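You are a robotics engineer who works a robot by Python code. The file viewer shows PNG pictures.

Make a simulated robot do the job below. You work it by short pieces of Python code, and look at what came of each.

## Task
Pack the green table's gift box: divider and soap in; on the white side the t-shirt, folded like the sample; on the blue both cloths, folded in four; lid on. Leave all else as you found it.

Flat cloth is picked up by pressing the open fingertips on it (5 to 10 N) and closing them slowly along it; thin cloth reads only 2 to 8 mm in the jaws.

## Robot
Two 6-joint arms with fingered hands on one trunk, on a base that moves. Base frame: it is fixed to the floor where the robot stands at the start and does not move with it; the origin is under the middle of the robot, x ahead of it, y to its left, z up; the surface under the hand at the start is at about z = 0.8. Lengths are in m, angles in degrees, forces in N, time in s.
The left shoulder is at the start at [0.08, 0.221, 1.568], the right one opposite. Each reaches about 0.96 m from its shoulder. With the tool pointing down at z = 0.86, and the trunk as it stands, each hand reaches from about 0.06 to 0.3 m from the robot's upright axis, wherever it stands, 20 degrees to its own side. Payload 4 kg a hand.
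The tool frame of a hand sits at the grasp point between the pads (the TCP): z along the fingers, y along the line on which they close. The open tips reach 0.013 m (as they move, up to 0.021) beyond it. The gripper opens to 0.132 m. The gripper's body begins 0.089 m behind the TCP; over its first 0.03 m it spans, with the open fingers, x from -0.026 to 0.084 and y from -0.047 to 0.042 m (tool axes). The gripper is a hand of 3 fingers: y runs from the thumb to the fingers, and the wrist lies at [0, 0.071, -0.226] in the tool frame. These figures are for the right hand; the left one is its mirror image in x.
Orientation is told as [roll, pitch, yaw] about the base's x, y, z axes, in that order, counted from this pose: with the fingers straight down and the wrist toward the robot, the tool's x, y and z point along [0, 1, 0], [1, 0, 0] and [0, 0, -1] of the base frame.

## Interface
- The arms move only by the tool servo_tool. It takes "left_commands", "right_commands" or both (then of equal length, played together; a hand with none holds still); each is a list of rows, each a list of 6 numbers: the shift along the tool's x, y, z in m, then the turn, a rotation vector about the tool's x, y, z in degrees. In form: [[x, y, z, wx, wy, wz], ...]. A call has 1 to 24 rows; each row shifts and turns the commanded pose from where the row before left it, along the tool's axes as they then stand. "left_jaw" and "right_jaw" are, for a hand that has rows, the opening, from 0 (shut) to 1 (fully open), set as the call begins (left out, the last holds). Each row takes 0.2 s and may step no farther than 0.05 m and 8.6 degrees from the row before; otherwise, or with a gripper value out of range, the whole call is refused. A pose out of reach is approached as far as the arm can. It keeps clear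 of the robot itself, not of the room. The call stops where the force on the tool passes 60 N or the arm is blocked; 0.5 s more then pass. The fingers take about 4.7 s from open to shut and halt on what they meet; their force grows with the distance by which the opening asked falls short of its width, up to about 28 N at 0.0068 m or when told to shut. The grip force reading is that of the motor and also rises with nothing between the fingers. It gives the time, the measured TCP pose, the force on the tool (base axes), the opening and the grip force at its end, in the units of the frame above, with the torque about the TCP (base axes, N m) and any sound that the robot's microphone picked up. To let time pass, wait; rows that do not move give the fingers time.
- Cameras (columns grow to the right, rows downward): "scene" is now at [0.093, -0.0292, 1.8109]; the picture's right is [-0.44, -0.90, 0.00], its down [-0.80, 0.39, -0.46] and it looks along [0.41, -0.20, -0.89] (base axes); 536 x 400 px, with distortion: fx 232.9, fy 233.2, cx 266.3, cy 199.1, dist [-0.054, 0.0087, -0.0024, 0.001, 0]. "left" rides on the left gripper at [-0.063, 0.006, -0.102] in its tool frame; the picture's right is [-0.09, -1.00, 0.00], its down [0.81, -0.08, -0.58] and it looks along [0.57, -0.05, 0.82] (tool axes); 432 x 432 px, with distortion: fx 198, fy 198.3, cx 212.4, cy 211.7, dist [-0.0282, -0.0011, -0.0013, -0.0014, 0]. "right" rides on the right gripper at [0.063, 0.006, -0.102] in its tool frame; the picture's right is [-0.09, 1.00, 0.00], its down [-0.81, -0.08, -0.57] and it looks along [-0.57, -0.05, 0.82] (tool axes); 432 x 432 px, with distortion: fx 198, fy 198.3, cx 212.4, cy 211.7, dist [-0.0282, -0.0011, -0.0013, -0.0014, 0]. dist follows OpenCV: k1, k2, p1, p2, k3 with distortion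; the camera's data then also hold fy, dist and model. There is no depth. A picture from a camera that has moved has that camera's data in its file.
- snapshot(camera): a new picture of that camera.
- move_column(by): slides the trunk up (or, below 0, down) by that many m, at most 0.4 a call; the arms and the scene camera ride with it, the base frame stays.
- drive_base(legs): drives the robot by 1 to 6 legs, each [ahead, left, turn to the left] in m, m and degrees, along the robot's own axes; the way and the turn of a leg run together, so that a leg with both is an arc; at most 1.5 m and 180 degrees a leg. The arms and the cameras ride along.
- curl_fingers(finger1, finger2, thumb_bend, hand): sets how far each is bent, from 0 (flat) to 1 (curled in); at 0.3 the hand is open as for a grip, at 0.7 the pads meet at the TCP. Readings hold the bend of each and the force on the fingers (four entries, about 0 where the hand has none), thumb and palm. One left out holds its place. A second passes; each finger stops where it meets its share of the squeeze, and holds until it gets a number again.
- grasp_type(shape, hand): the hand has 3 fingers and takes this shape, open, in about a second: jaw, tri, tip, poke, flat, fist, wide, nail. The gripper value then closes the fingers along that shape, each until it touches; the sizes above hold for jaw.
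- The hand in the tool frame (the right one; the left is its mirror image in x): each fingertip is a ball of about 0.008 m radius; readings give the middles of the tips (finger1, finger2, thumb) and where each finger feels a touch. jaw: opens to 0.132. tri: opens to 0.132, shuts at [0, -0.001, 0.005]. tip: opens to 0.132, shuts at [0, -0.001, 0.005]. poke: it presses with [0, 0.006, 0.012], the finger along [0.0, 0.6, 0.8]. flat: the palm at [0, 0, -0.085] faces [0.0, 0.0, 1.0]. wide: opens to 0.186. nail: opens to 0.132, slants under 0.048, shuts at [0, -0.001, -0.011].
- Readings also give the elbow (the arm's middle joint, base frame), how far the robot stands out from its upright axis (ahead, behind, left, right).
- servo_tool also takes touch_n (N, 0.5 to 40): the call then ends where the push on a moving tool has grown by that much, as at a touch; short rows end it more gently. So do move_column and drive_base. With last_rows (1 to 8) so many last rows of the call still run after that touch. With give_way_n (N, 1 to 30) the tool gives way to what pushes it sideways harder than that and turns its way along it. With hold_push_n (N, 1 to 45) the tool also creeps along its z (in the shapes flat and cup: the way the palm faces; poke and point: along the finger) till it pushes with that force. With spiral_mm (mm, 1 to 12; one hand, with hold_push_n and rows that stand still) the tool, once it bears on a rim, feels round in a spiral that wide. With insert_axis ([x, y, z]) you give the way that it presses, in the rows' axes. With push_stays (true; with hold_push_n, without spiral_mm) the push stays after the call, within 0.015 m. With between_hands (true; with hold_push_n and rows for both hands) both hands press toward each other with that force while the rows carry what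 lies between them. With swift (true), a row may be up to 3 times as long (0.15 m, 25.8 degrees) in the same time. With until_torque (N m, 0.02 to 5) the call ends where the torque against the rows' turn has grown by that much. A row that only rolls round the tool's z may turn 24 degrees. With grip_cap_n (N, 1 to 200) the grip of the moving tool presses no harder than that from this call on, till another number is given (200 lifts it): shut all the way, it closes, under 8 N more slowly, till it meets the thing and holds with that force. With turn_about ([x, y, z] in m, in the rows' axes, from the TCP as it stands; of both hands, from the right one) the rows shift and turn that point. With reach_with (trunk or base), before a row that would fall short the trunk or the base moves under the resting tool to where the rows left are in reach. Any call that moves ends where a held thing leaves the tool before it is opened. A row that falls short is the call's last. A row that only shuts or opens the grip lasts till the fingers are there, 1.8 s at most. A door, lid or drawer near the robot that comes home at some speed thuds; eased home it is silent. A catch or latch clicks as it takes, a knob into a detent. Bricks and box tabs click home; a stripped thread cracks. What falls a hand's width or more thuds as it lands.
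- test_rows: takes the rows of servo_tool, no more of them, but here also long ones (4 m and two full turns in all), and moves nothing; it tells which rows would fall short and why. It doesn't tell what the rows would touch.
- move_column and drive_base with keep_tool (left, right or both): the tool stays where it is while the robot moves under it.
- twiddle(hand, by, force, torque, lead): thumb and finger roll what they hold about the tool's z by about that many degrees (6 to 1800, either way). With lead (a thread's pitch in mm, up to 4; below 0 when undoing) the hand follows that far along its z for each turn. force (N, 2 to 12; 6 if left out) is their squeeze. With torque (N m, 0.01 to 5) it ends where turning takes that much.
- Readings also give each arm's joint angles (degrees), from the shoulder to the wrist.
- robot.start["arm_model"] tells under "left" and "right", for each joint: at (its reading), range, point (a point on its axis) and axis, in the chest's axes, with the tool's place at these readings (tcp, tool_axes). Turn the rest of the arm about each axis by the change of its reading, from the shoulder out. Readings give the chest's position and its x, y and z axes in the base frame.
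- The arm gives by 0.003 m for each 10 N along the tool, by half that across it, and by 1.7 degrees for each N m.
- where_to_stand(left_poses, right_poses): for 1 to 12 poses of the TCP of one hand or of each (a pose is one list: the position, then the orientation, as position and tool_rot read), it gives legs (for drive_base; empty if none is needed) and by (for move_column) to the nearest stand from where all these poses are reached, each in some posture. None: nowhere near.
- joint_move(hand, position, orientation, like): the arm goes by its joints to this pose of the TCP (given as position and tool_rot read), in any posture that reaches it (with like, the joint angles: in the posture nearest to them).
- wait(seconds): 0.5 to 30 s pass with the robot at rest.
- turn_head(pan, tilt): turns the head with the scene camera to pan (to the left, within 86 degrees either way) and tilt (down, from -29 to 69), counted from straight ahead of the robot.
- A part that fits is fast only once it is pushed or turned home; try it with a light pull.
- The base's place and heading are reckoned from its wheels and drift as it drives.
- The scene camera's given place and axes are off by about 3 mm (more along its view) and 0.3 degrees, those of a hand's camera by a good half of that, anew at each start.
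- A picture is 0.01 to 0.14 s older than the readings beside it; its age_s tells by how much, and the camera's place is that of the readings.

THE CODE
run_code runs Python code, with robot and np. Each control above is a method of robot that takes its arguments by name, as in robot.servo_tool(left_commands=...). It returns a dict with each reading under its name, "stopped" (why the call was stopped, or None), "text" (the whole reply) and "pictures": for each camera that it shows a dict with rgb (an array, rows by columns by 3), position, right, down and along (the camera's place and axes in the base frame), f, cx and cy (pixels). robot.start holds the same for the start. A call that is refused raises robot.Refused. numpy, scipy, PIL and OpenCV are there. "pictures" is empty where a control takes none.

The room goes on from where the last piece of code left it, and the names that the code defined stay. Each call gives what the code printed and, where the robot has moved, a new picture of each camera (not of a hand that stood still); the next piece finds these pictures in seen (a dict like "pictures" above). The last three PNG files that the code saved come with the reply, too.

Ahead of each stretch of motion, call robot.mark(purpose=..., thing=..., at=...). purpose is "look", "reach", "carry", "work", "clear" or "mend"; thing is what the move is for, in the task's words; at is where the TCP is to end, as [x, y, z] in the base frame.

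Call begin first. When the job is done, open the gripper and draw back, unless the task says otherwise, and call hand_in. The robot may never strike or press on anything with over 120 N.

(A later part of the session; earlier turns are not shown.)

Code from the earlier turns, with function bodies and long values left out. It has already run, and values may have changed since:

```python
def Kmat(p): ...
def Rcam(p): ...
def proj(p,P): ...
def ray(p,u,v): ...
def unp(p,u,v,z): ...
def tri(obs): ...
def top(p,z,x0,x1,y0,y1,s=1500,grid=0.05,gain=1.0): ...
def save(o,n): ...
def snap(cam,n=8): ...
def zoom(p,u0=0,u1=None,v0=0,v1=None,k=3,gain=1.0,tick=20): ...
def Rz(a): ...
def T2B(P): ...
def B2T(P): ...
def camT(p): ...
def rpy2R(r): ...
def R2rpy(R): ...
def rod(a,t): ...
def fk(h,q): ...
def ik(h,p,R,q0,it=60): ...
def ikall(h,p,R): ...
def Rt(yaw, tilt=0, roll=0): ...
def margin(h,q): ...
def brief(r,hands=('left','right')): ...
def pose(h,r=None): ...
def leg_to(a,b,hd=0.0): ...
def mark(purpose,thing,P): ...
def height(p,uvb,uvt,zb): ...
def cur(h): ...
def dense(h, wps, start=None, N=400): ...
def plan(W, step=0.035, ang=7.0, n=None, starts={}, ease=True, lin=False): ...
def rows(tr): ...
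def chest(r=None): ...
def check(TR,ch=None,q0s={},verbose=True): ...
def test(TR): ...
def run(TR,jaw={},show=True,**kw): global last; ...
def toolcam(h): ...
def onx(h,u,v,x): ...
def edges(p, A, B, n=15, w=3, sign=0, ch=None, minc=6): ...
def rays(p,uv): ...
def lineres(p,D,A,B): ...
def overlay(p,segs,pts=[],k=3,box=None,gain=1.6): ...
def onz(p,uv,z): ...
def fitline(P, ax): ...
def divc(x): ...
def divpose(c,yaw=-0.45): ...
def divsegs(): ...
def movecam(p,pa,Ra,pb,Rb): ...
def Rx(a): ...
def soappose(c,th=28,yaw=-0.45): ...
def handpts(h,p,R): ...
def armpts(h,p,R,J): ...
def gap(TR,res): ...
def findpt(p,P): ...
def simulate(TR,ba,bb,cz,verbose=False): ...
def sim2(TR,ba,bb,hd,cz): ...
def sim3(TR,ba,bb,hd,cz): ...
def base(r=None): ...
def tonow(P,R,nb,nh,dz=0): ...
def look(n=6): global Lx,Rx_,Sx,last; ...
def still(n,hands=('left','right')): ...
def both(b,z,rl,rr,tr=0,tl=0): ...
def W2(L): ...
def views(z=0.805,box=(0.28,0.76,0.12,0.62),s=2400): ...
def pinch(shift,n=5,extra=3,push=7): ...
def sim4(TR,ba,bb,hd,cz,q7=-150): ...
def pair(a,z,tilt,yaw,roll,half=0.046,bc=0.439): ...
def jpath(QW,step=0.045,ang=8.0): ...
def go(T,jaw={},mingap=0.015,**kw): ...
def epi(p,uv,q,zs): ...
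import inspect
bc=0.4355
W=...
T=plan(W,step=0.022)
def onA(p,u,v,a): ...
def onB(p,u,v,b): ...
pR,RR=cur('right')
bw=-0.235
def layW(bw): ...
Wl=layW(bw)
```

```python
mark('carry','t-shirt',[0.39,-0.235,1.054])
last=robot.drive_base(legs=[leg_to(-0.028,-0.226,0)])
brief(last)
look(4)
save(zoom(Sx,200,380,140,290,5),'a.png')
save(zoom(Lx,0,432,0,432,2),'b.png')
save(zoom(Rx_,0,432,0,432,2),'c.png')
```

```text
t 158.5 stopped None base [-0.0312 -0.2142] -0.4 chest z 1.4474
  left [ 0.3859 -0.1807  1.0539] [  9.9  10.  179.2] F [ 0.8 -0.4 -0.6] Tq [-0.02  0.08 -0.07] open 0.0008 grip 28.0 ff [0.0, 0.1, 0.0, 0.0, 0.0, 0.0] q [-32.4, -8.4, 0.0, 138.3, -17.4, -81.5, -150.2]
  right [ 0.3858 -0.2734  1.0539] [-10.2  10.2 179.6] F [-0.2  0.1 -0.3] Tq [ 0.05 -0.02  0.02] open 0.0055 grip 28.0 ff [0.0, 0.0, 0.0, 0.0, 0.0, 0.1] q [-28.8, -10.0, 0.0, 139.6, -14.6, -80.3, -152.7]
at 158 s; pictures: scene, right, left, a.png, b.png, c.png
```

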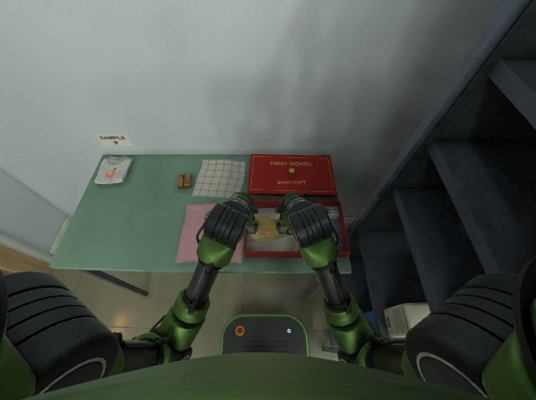

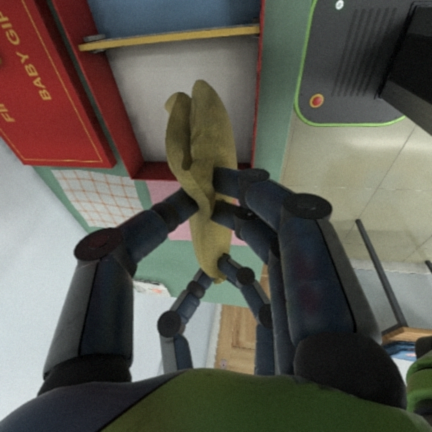

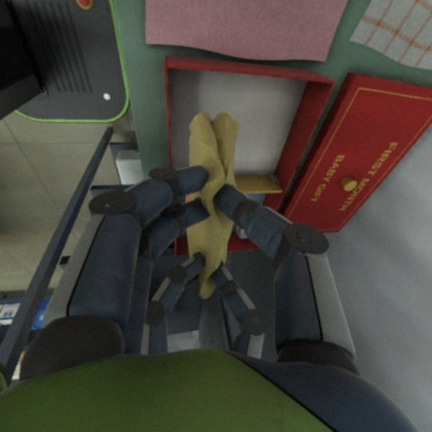

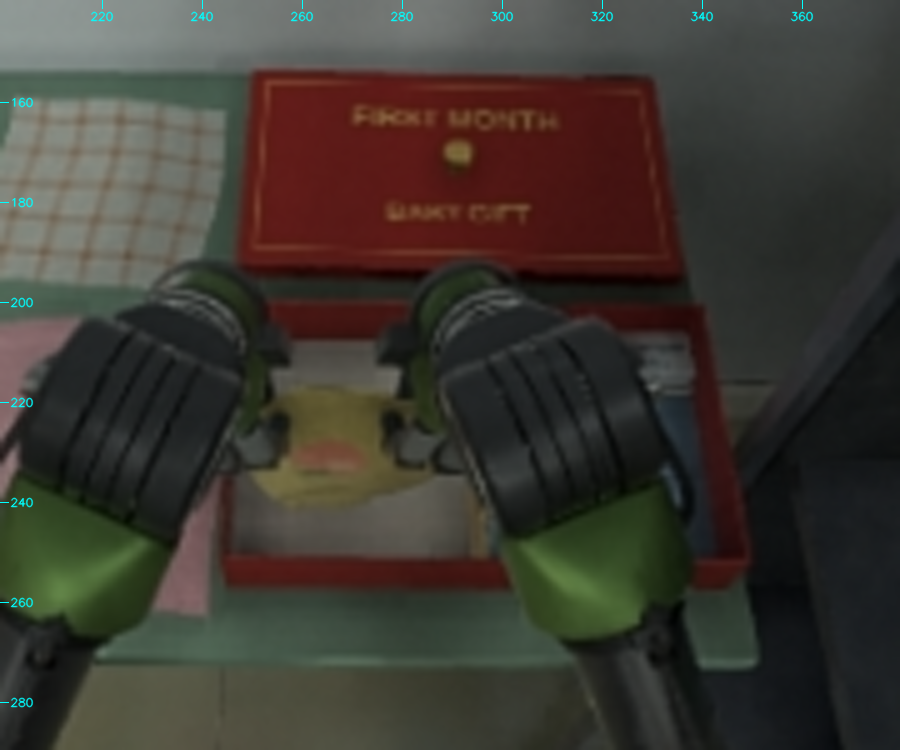

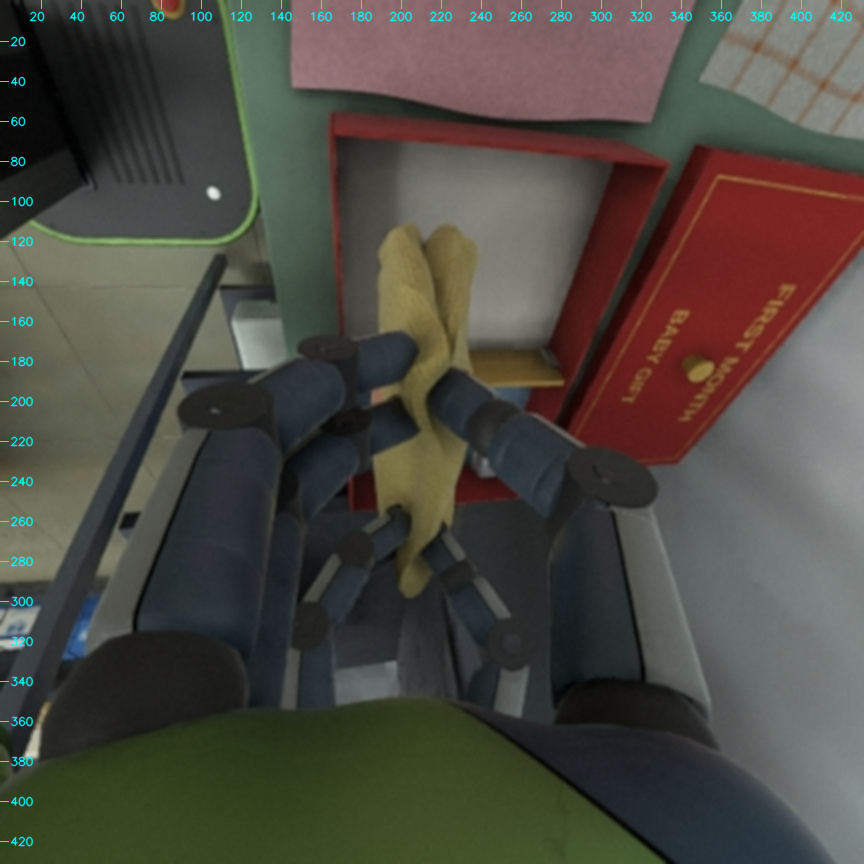

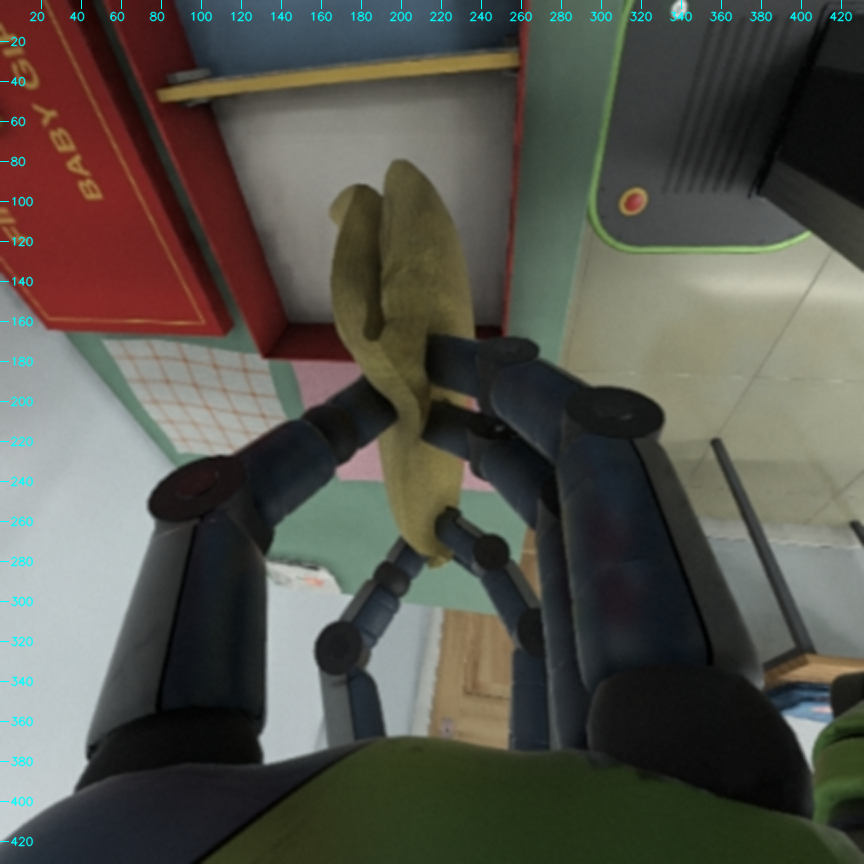

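```python
save(top(Lx,0.863,0.32,0.66,-0.40,-0.08,s=2600,grid=0.02,gain=1.5),'a.png')
save(top(Rx_,0.863,0.32,0.66,-0.40,-0.08,s=2600,grid=0.02,gain=1.5),'b.png')
save(top(Sx,0.863,0.32,0.66,-0.58,-0.08,s=2000,grid=0.02,gain=1.5),'c.png')
```

```text
at 158 s; pictures: a.png, b.png, c.png
```

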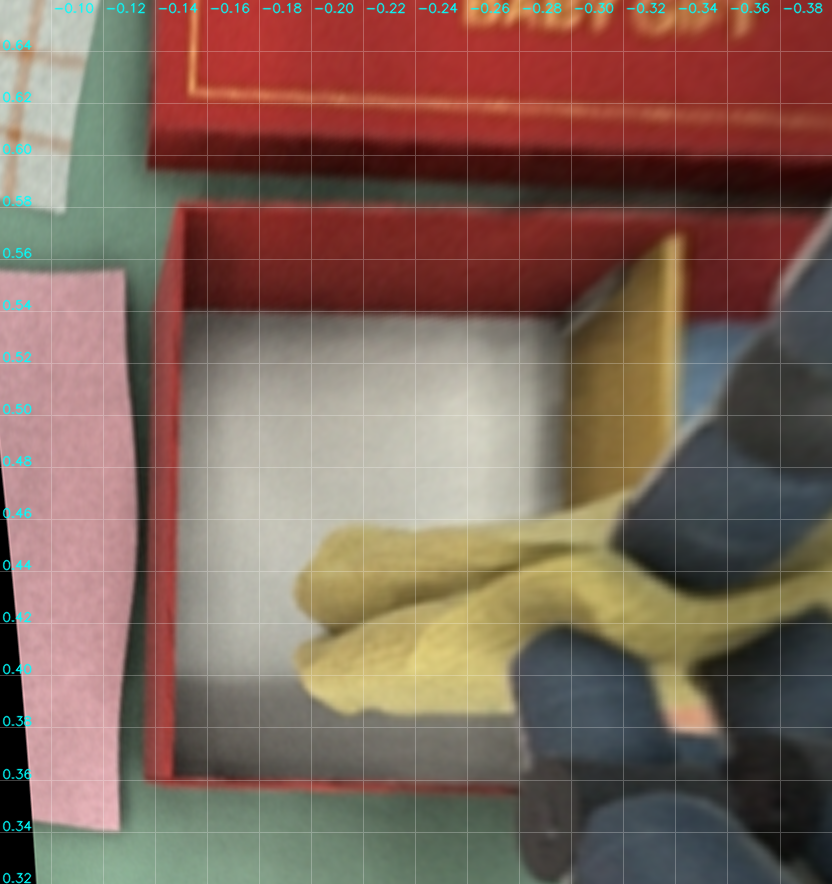

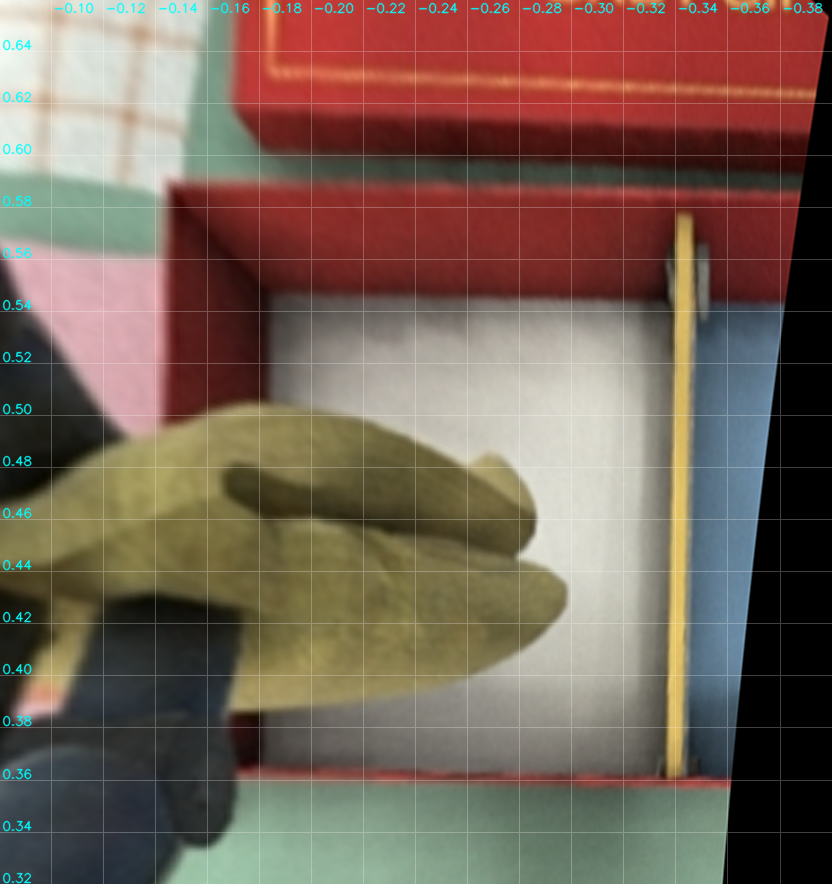

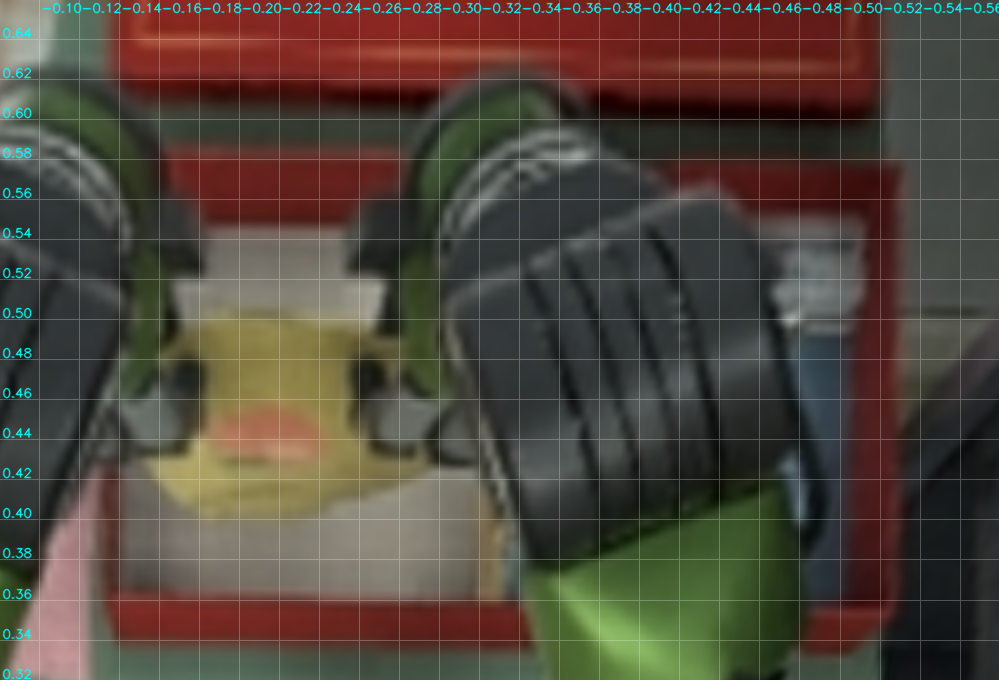

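```python
bw=-0.241
W=W2([pair(a,z,t,180,10,0.046,b) for a,z,t,b in [(0.376,1.0,10,-0.239),(0.385,0.972,10,bw),(0.42,0.94,10,bw),(0.465,0.905,10,bw),(0.515,0.872,10,bw)]])
T=plan(W,step=0.016)
mark('carry','t-shirt',[0.545,bw,0.85])
go(T)
look(3)
save(zoom(Sx,220,340,170,270,7),'a.png')
save(zoom(Lx,0,432,0,432,2),'b.png')
save(zoom(Rx_,0,432,0,432,2),'c.png')
```

```text
t 162.6 stopped None base [-0.0312 -0.2142] -0.4 chest z 1.4474
  left [ 0.5144 -0.1943  0.872 ] [  9.9   9.9 179.7] F [ 0.5 -0.3 -0.5] Tq [ 0.01  0.03 -0.06] open 0.0008 grip 28.1 ff [0.1, 0.0, 0.0, 0.0, 0.1, 0.0] q [-24.0, 1.1, 0.0, 96.3, -15.0, -48.5, -148.1]
  right [ 0.5144 -0.2866  0.8715] [ -10.1   10.  -179.8] F [-0.8  0.5 -0.5] Tq [-0.03 -0.12 -0.02] open 0.0055 grip 28.0 ff [0.0, 0.1, 0.1, 0.0, 0.0, 0.0] q [-17.4, -1.3, 0.0, 98.8, -7.1, -46.9, -158.0]
   + left joints allow a turn about the tool's z of [10.0, -120.0]
   + right joints allow a turn about the tool's z of [120.0, 0.0]
at 163 s; pictures: scene, right, left, a.png, b.png, c.png
```

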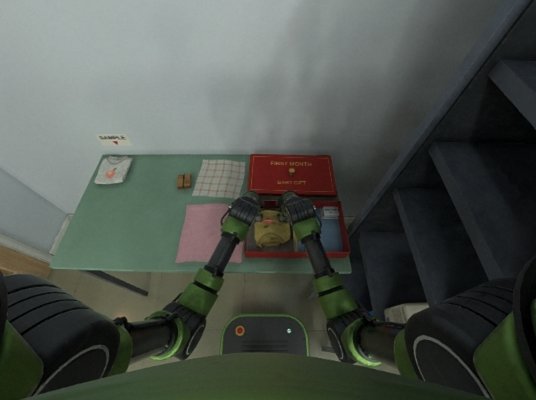

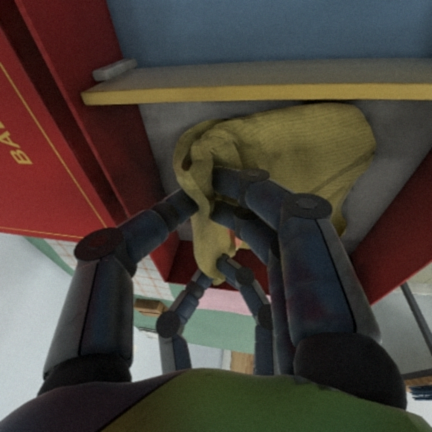

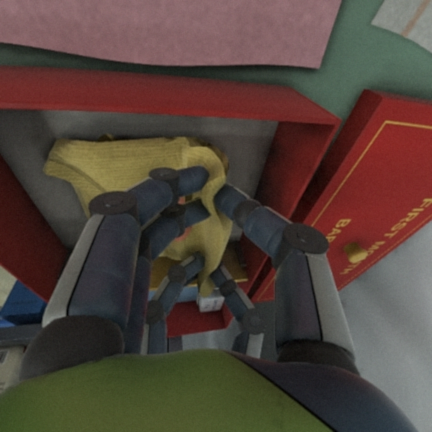

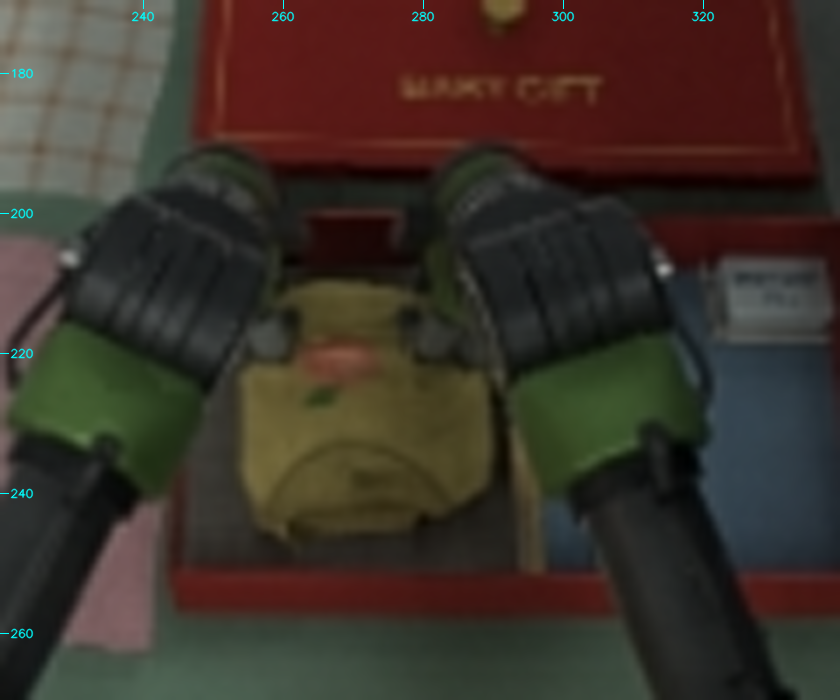

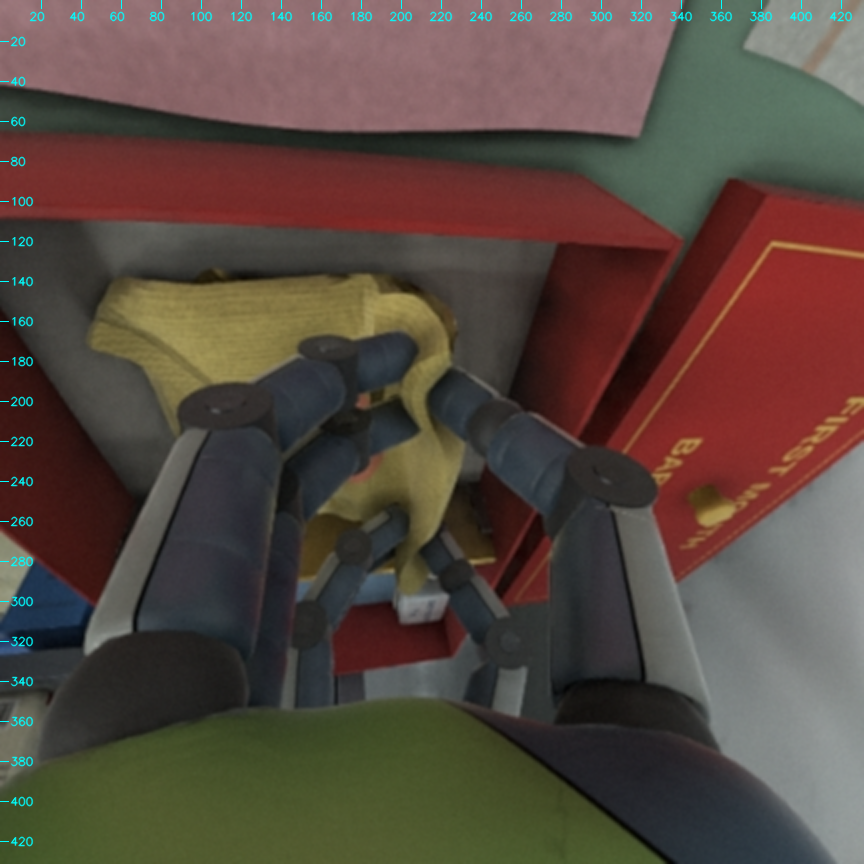

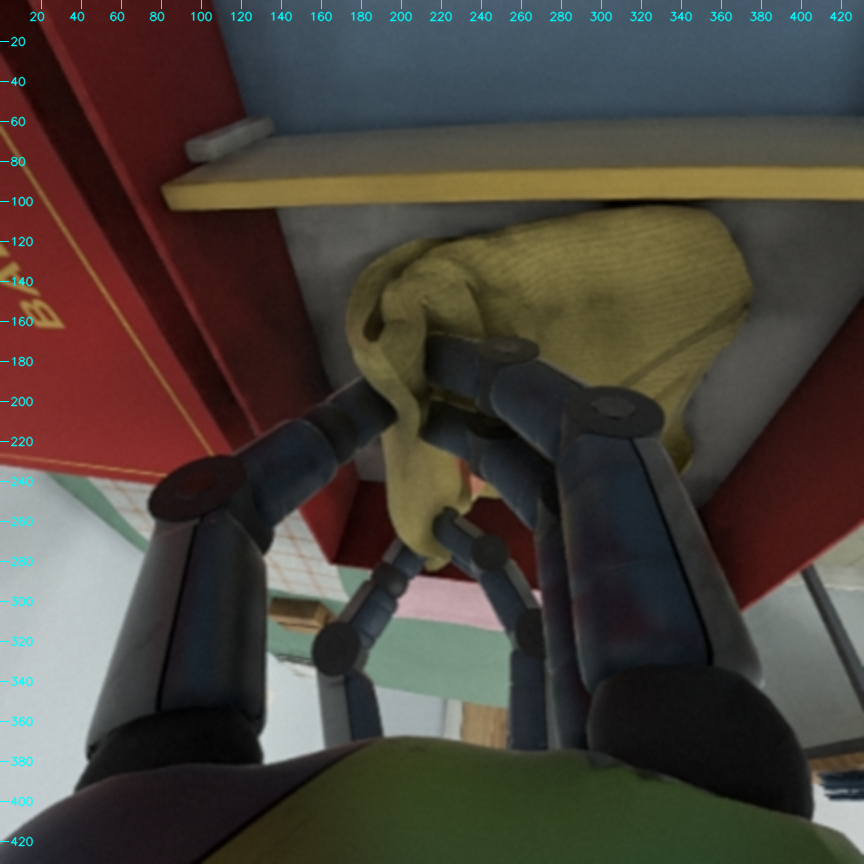

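```python
bx=(0.34,0.62,-0.38,-0.10)
save(top(Sx,0.818,*bx,s=3000,grid=0.02,gain=1.8),'a.png');save(top(Rx_,0.818,*bx,s=3000,grid=0.02,gain=1.5),'b.png');save(top(Lx,0.818,*bx,s=3000,grid=0.02,gain=1.5),'c.png')
```

```text
at 163 s; pictures: a.png, b.png, c.png
```

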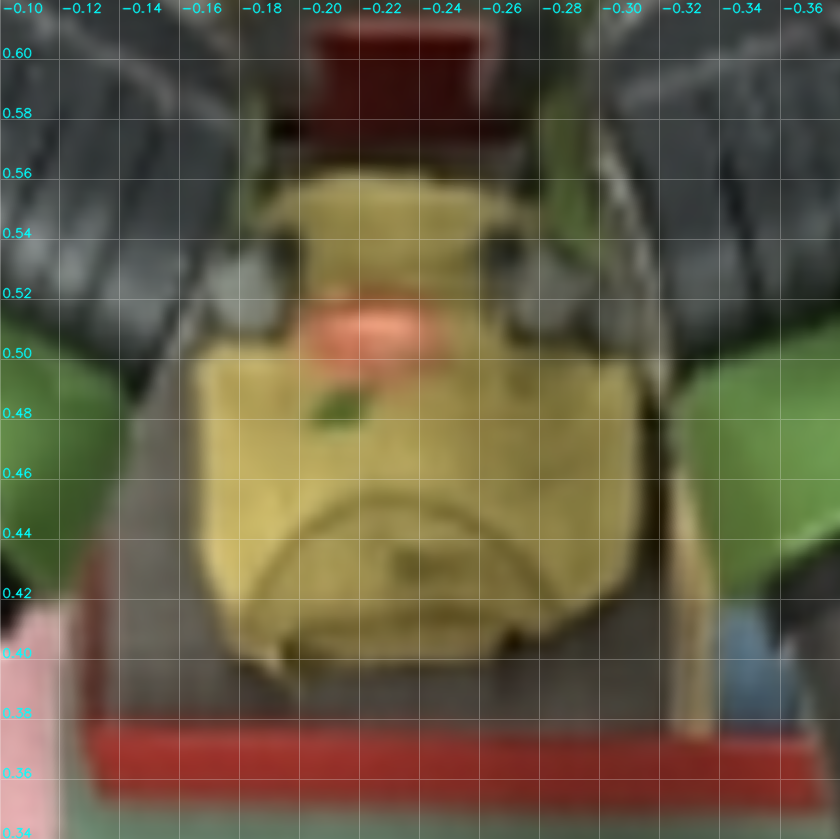

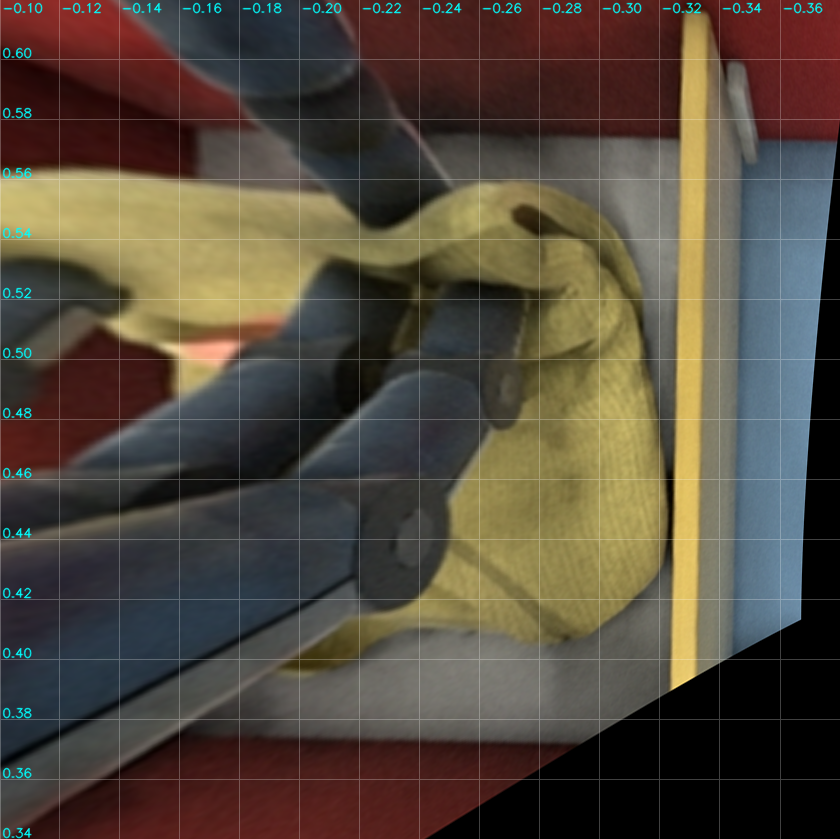

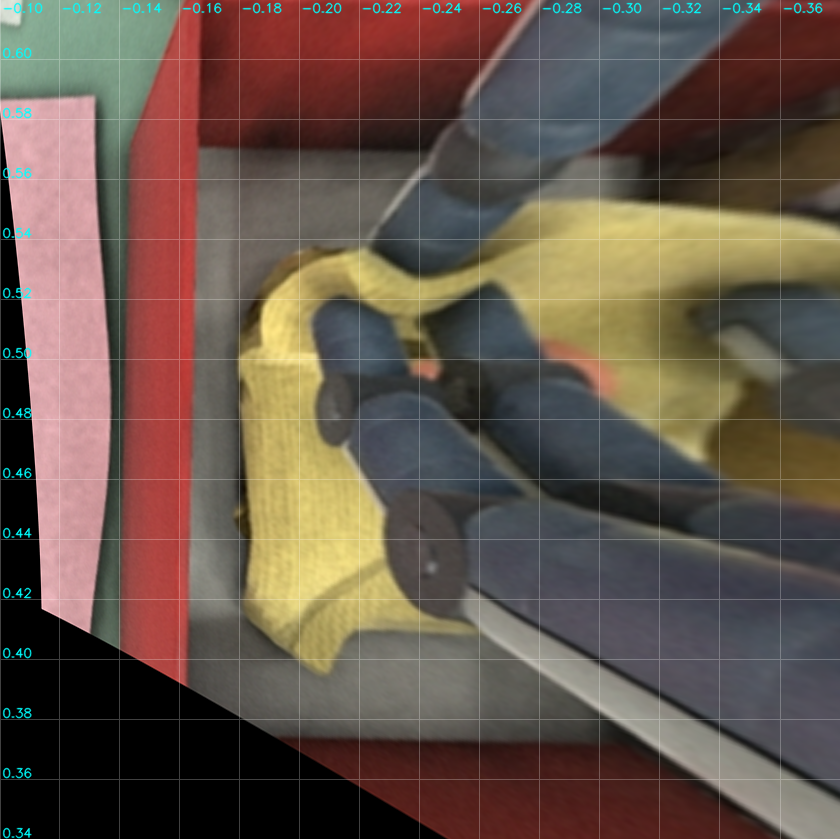

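```python
bw=-0.239
W=W2([pair(0.532,0.859,10,180,10,0.046,-0.24),pair(0.544,0.848,10,180,10,0.046,bw)])
T=plan(W,step=0.012)
go(T)
mark('clear','t-shirt',[0.53,bw,0.853])
W=W2([pair(0.530,0.852,10,180,10,0.046,bw)])
T=plan(W,n=6,ease=False)
go(T,jaw={'left':0.27,'right':0.27})
look(3)
save(zoom(Sx,220,340,170,270,7),'a.png')
save(zoom(Lx,0,432,0,432,2),'b.png')
save(zoom(Rx_,0,432,0,432,2),'c.png')
```

```text
t 167.8 stopped None base [-0.0312 -0.2142] -0.4 chest z 1.4474
  left [ 0.5444 -0.1935  0.8482] [  10.4   10.2 -179.8] F [ 0.1  0.4 -0.6] Tq [-0.09 -0.03 -0.06] open 0.0008 grip 27.9 ff [0.1, 0.0, 0.0, 0.0, 0.0, 0.1] q [-22.2, 5.1, 0.0, 87.5, -14.5, -43.1, -148.1]
  right [ 0.5446 -0.285   0.8487] [-10.1  10.  179.7] F [-1.1 -0.2  0.6] Tq [ 0.01 -0.1  -0.01] open 0.0055 grip 28.2 ff [0.1, 0.0, 0.0, 0.0, 0.0, 0.1] q [-16.5, 3.3, 0.0, 89.9, -7.2, -42.6, -157.9]
   + left joints allow a turn about the tool's z of [10.0, -330.0]
   + right joints allow a turn about the tool's z of [140.0, 0.0]
t 169.6 stopped None base [-0.0312 -0.2142] -0.4 chest z 1.4474
  left [ 0.53   -0.1929  0.8513] [   9.9   10.1 -179.9] F [ 1.1  0.  -0.4] Tq [-0.01  0.12 -0.06] open 0.0374 grip 0.1 ff [0.0, 0.0, 0.0, 0.0, 0.0, 0.1] q [-23.1, 3.1, 0.0, 90.4, -15.7, -44.4, -147.2]
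  right [ 0.53   -0.2844  0.8519] [  -9.8   10.  -179.9] F [-0.1 -0.4  0.4] Tq [ 0.03 -0.03  0.  ] open 0.0359 grip 0.1 ff [0.0, 0.0, 0.0, 0.0, 0.0, 0.0] q [-17.2, 1.2, 0.0, 92.8, -7.8, -43.6, -157.5]
   + left joints allow a turn about the tool's z of [10.0, -130.0]
   + right joints allow a turn about the tool's z of [130.0, 0.0]
at 170 s; pictures: scene, right, left, a.png, b.png, c.png
```

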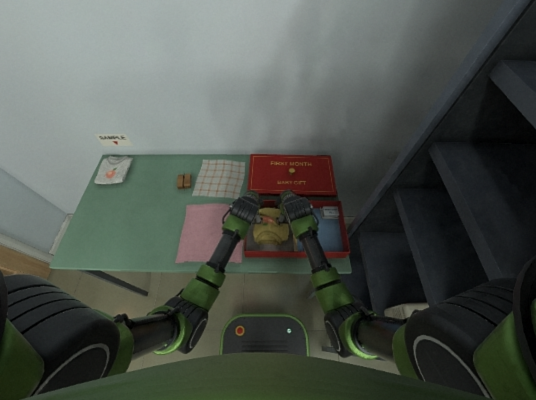

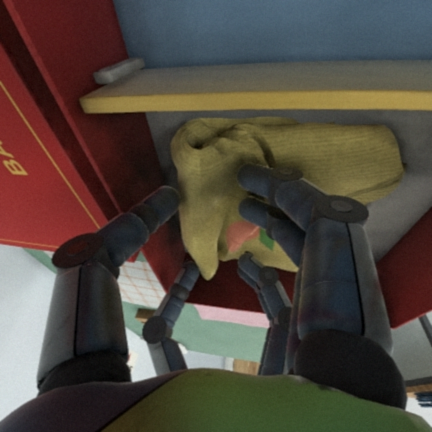

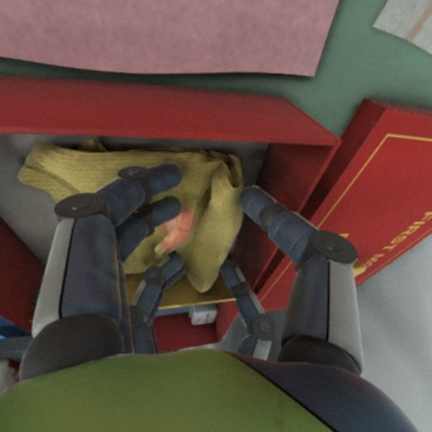

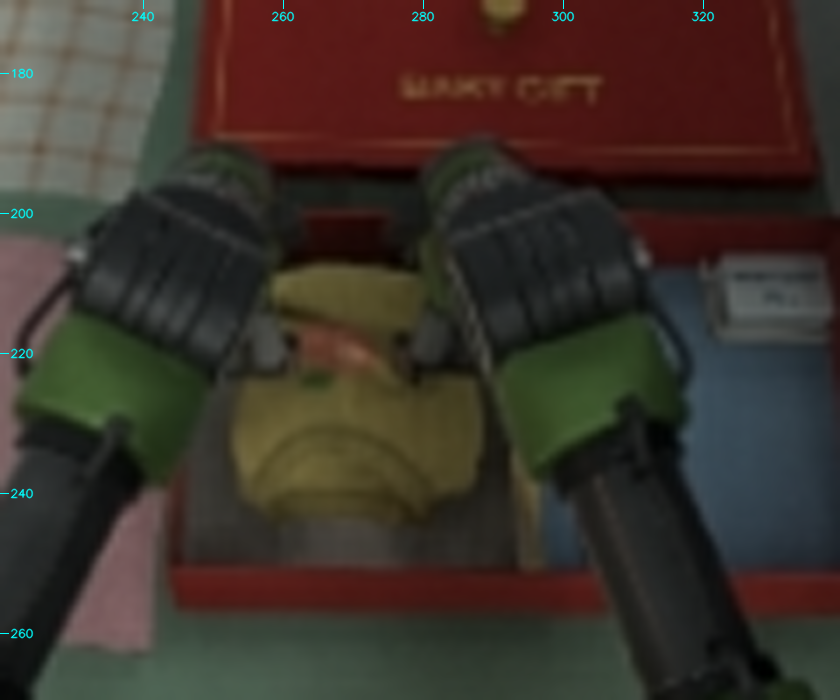

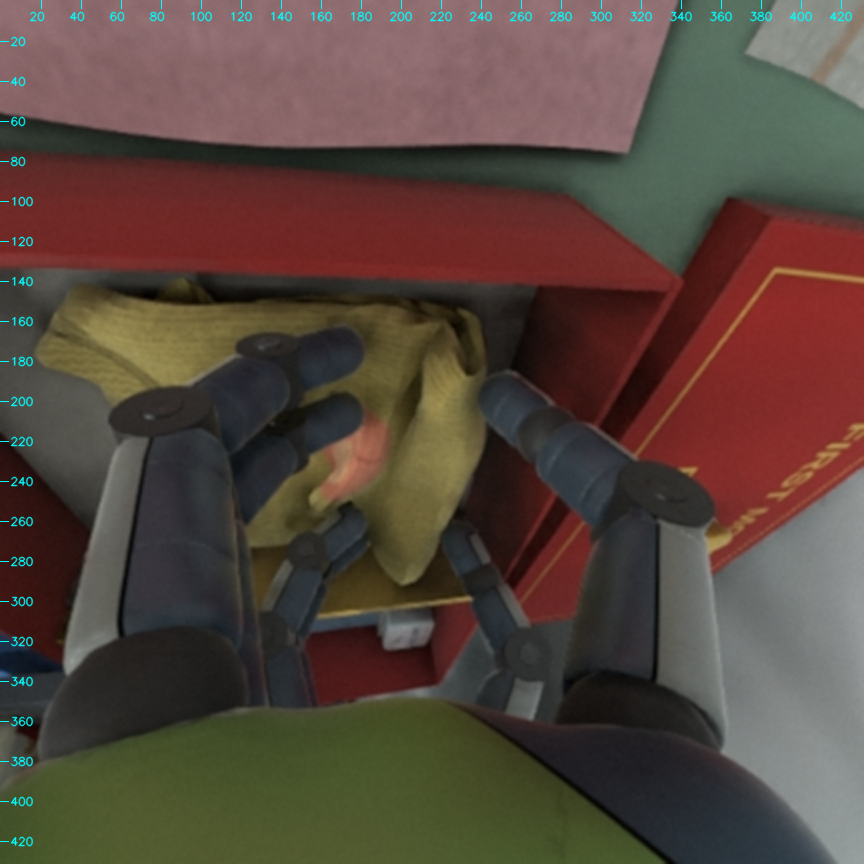

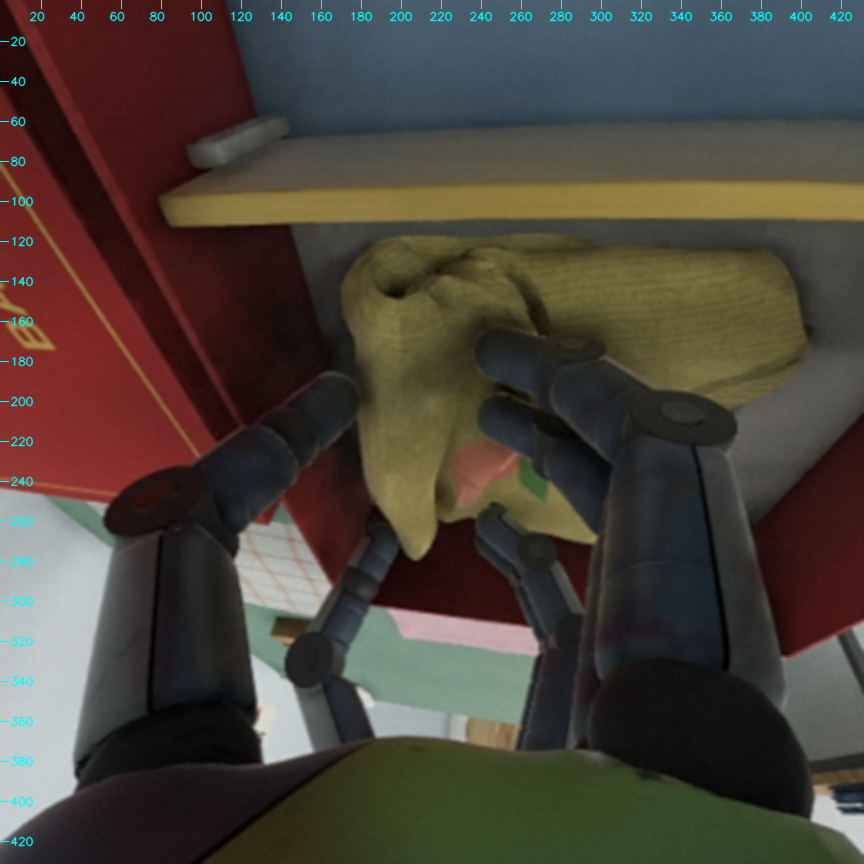

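```python
for b in (-0.29,-0.30,-0.31): print('L far end',b,onB(Lx,202,290,b).round(3),' R near end',onB(Rx_,200,150,b).round(3),onB(Rx_,195,122,b).round(3))
for b in (-0.17,-0.18,-0.19): print('R far end',b,onB(Rx_,210,278,b).round(3),' L near end',onB(Lx,228,172,b).round(3))
for a in (0.53,0.54,0.55): print(a,onA(Sx,270,207.5,a).round(3),onA(Sx,270,216,a).round(3))
save(zoom(Lx,120,300,120,310,5,1.5),'a.png');save(zoom(Rx_,140,320,100,290,5,1.5),'b.png')
save(top(Sx,0.818,*bx,s=3000,grid=0.02,gain=1.8),'c.png')
```

```text
L far end -0.29 [ 0.528 -0.29   0.864]  R near end [ 0.548 -0.29   0.801] [ 0.564 -0.29   0.744]
L far end -0.3 [ 0.529 -0.3    0.86 ]  R near end [ 0.542 -0.3    0.82 ] [ 0.557 -0.3    0.771]
L far end -0.31 [ 0.53  -0.31   0.856]  R near end [ 0.537 -0.31   0.839] [ 0.549 -0.31   0.797]
R far end -0.17 [ 0.544 -0.17   0.847]  L near end [ 0.535 -0.17   0.855]
R far end -0.18 [ 0.542 -0.18   0.852]  L near end [ 0.54 -0.18  0.84]
R far end -0.19 [ 0.54  -0.19   0.857]  L near end [ 0.545 -0.19   0.826]
0.53 [ 0.53  -0.232  0.893] [ 0.53  -0.233  0.821]
0.54 [ 0.54  -0.233  0.876] [ 0.54  -0.234  0.802]
0.55 [ 0.55  -0.233  0.858] [ 0.55  -0.234  0.783]
at 170 s; pictures: a.png, b.png, c.png
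```

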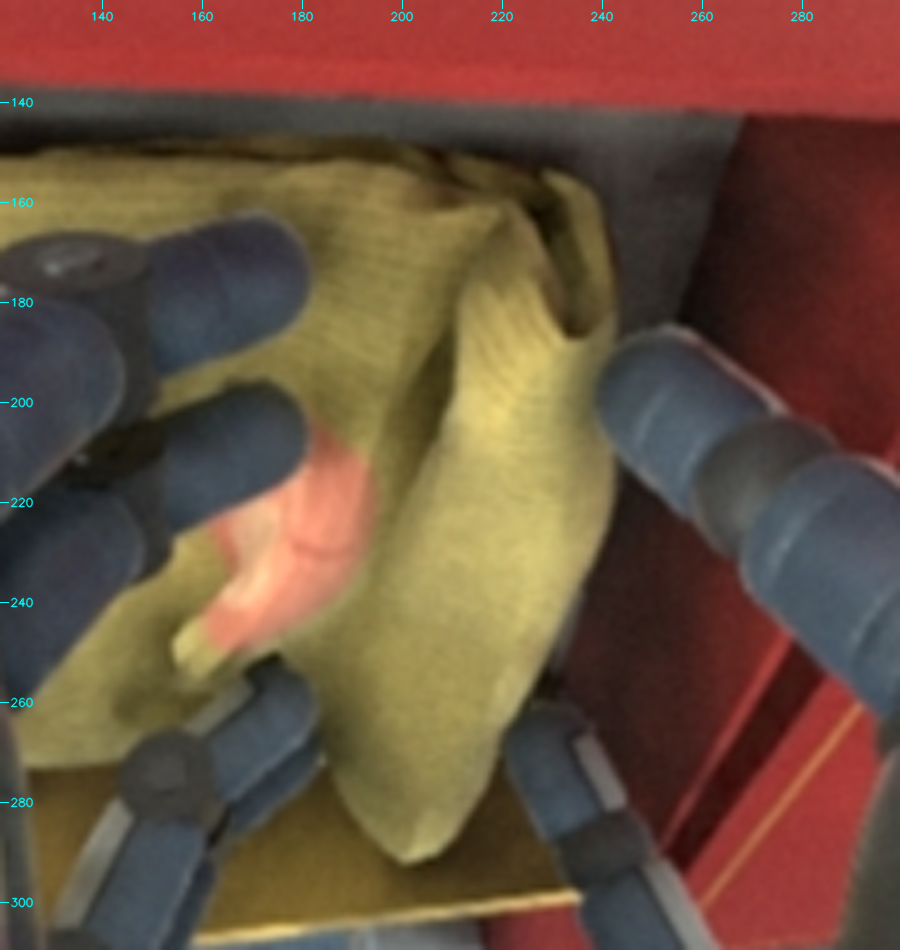

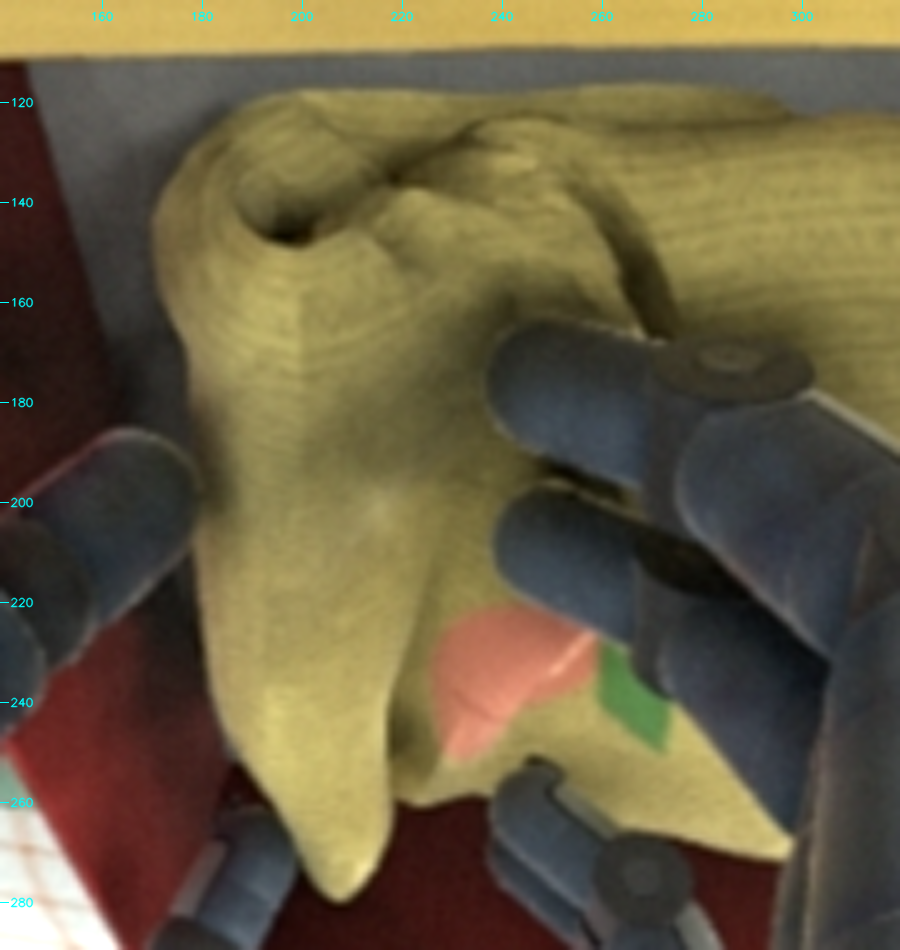

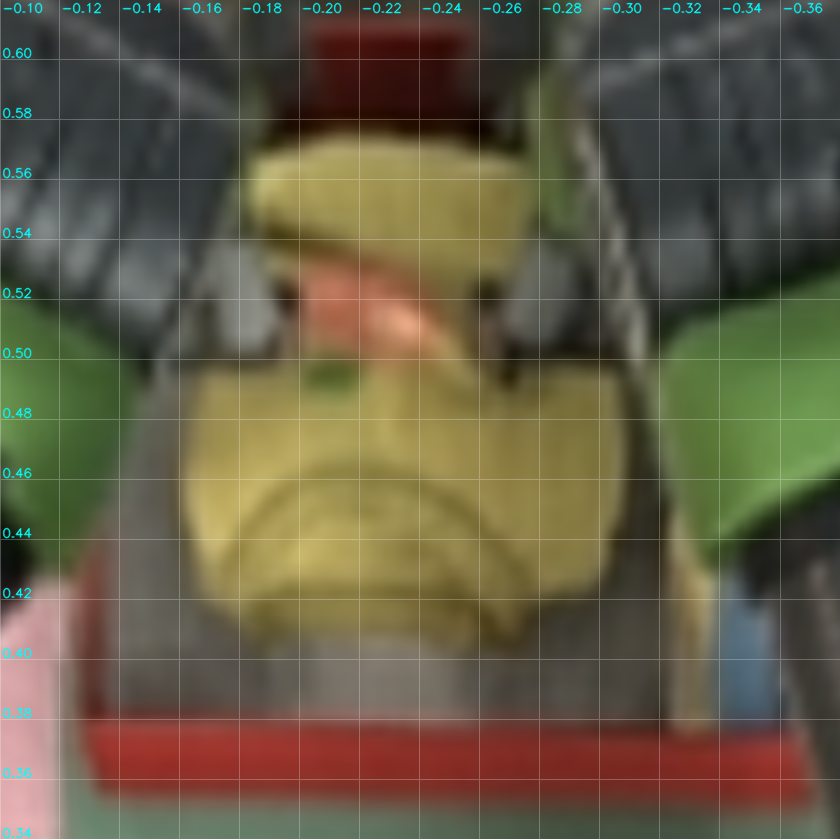

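```python
print(last['left_fingertips'],last['right_fingertips'])
def ft(F,Th,bc,roll=10,half=0.046):
    F=np.array(F);Th=np.array(Th);d=Th-F;sep=np.linalg.norm(d);t=np.degrees(np.arctan2(d[1],d[0]))
    op=sep-0.018;zt=0.005+0.008*np.sin(np.pi*op/0.132)
    m=(F+Th)/2-zt*np.array([np.sin(np.radians(t)),-np.cos(np.radians(t))])
    print(m.round(3),round(t,1),round(op,3))
    return pair(m[0],m[1],t,180,roll,half,bc)
bw=-0.24
P0=ft((0.463,0.8195),(0.512,0.842),bw)
P1=ft((0.453,0.8195),(0.526,0.836),bw)
P2=ft((0.443,0.820),(0.538,0.822),bw)
Wa=W2([pair(0.527,0.872,14,180,10,0.046,bw),pair(0.50,0.880,22,180,10,0.046,bw),pair(0.484,0.864,25,180,10,0.046,bw),P0])
Ta=plan(Wa,step=0.016,ang=5)
res=check(Ta);print(gap(Ta,res))
Tb=plan(W2([P1,P2]),n=8,ease=False,starts={'left':P0[0],'right':P0[1]})
sim4(W2([P0,P1,P2]),-0.0312,-0.2142,-0.4,1.4474)
```

```text
[[-0.0114, 0.0267, 0.0049], [0.0118, 0.0264, 0.0049], [-0.0003, -0.0273, 0.0036]] [[0.0122, 0.0252, 0.0046], [-0.0122, 0.0266, 0.0053], [0.0006, -0.0269, 0.0038]]
[0.483 0.841] 24.7 0.036
[0.487 0.84 ] 12.7 0.057
[0.49  0.834] 1.2 0.077
left n 8 min margin 25 max dq 6 max err 0.0000 qend [ -30.   -9.   95.  -43.  -30. -122.] wrist [ 0.326 -0.155  1.013] elbow [0.033 0.017 1.071]
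right n 8 min margin 14 max dq 5 max err 0.0000 qend [ -22.  -11.   98.  -29.  -24. -138.] wrist [ 0.326 -0.325  1.013] elbow [ 0.01  -0.447  1.073]
[0.032 0.032 0.032 0.032 0.032 0.032 0.032 0.032 0.032]
-0.0312 -0.2142 -0.4 1.4474
[[ -30   -8   95  -42  -30 -122    0  -22  -11   97  -29  -24 -138    0]
 [ -26   -3   94  -21  -41 -141    0  -19   -6   97  -12  -39 -153    0]
 [ -23    3   89  -10  -52 -149    0  -17    1   92   -4  -51 -159    0]]
[0.032 0.032 0.032]
at 170 s; pictures: none, as the robot has not moved
```

```python
def ft(F,Th,bc,roll=10,half=0.046):
    F=np.array(F);Th=np.array(Th);d=Th-F;sep=np.linalg.norm(d);t=np.degrees(np.arctan2(d[1],d[0]))
    m=(F+Th)/2-0.0045*np.array([np.sin(np.radians(t)),-np.cos(np.radians(t))])
    print(m.round(3),round(t,1),round(sep-0.018,3))
    return pair(m[0],m[1],t,180,roll,half,bc)
P0=ft((0.463,0.820),(0.512,0.842),bw)
P1=ft((0.453,0.820),(0.526,0.836),bw)
P2=ft((0.443,0.8205),(0.538,0.822),bw)
Wa=W2([pair(0.528,0.872,14,180,10,0.046,bw),pair(0.502,0.879,22,180,10,0.046,bw),pair(0.486,0.862,25,180,10,0.046,bw),P0])
mark('work','t-shirt',[0.49,bw,0.826])
go(plan(Wa,step=0.015,ang=5))
look(2)
save(zoom(Lx,0,432,60,400,2,1.4),'a.png')
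go(plan(W2([P1,P2]),n=8,ease=False),jaw={'left':0.077/0.132,'right':0.077/0.132})
look(3)
save(zoom(Lx,0,432,60,400,2,1.4),'b.png')
save(zoom(Rx_,0,432,60,400,2,1.4),'c.png')
```

```text
[0.486 0.835] 24.2 0.036
[0.489 0.832] 12.4 0.057
[0.49  0.826] 0.9 0.077
t 171.8 stopped None base [-0.0312 -0.2142] -0.4 chest z 1.4475
  left [ 0.485  -0.1941  0.8366] [  9.8  23.9 179.9] F [0.5 0.4 2.1] Tq [-0.03  0.05 -0.05] open 0.0367 grip 0.1 ff [0.0, 0.0, 0.0, 0.0, 0.1, 0.0] q [-29.6, -8.2, 0.0, 94.6, -41.8, -30.2, -122.6]
  right [ 0.485  -0.2862  0.8373] [  -9.8   24.5 -179.9] F [-1.5 -0.7  4.5] Tq [-0.04  0.01  0.01] open 0.0355 grip 0.1 ff [0.0, 0.0, 0.1, 0.0, 0.1, 0.1] q [-21.9, -11.3, 0.0, 97.2, -29.8, -24.3, -137.0]
   + left joints allow a turn about the tool's z of [10.0, -320.0]
   + right joints allow a turn about the tool's z of [330.0, 0.0]
t 174.1 stopped None base [-0.0312 -0.2142] -0.4 chest z 1.4475
  left [ 0.4905 -0.1941  0.8267] [  10.2    1.2 -179.8] F [0.3 0.3 5.6] Tq [-0.02  0.12 -0.05] open 0.0445 grip 1.2 ff [0.0, 0.0, 0.0, 0.1, 0.1, 0.0] q [-23.4, 2.6, 0.0, 89.3, -10.8, -50.7, -148.6]
  right [ 0.4915 -0.2856  0.8273] [-10.1   0.8 180. ] F [-1.4 -0.3  7.6] Tq [-0.05 -0.02  0.01] open 0.039 grip 1.1 ff [0.0, 0.0, 0.0, 0.1, 0.0, 0.0] q [-17.1, 0.8, 0.0, 91.5, -4.3, -50.5, -158.4]
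   + left joints allow a turn about the tool's z of [10.0, -120.0]
   + right joints allow a turn about the tool's z of [120.0, 0.0]
at 174 s; pictures: scene, right, left, a.png, b.png, c.png
```

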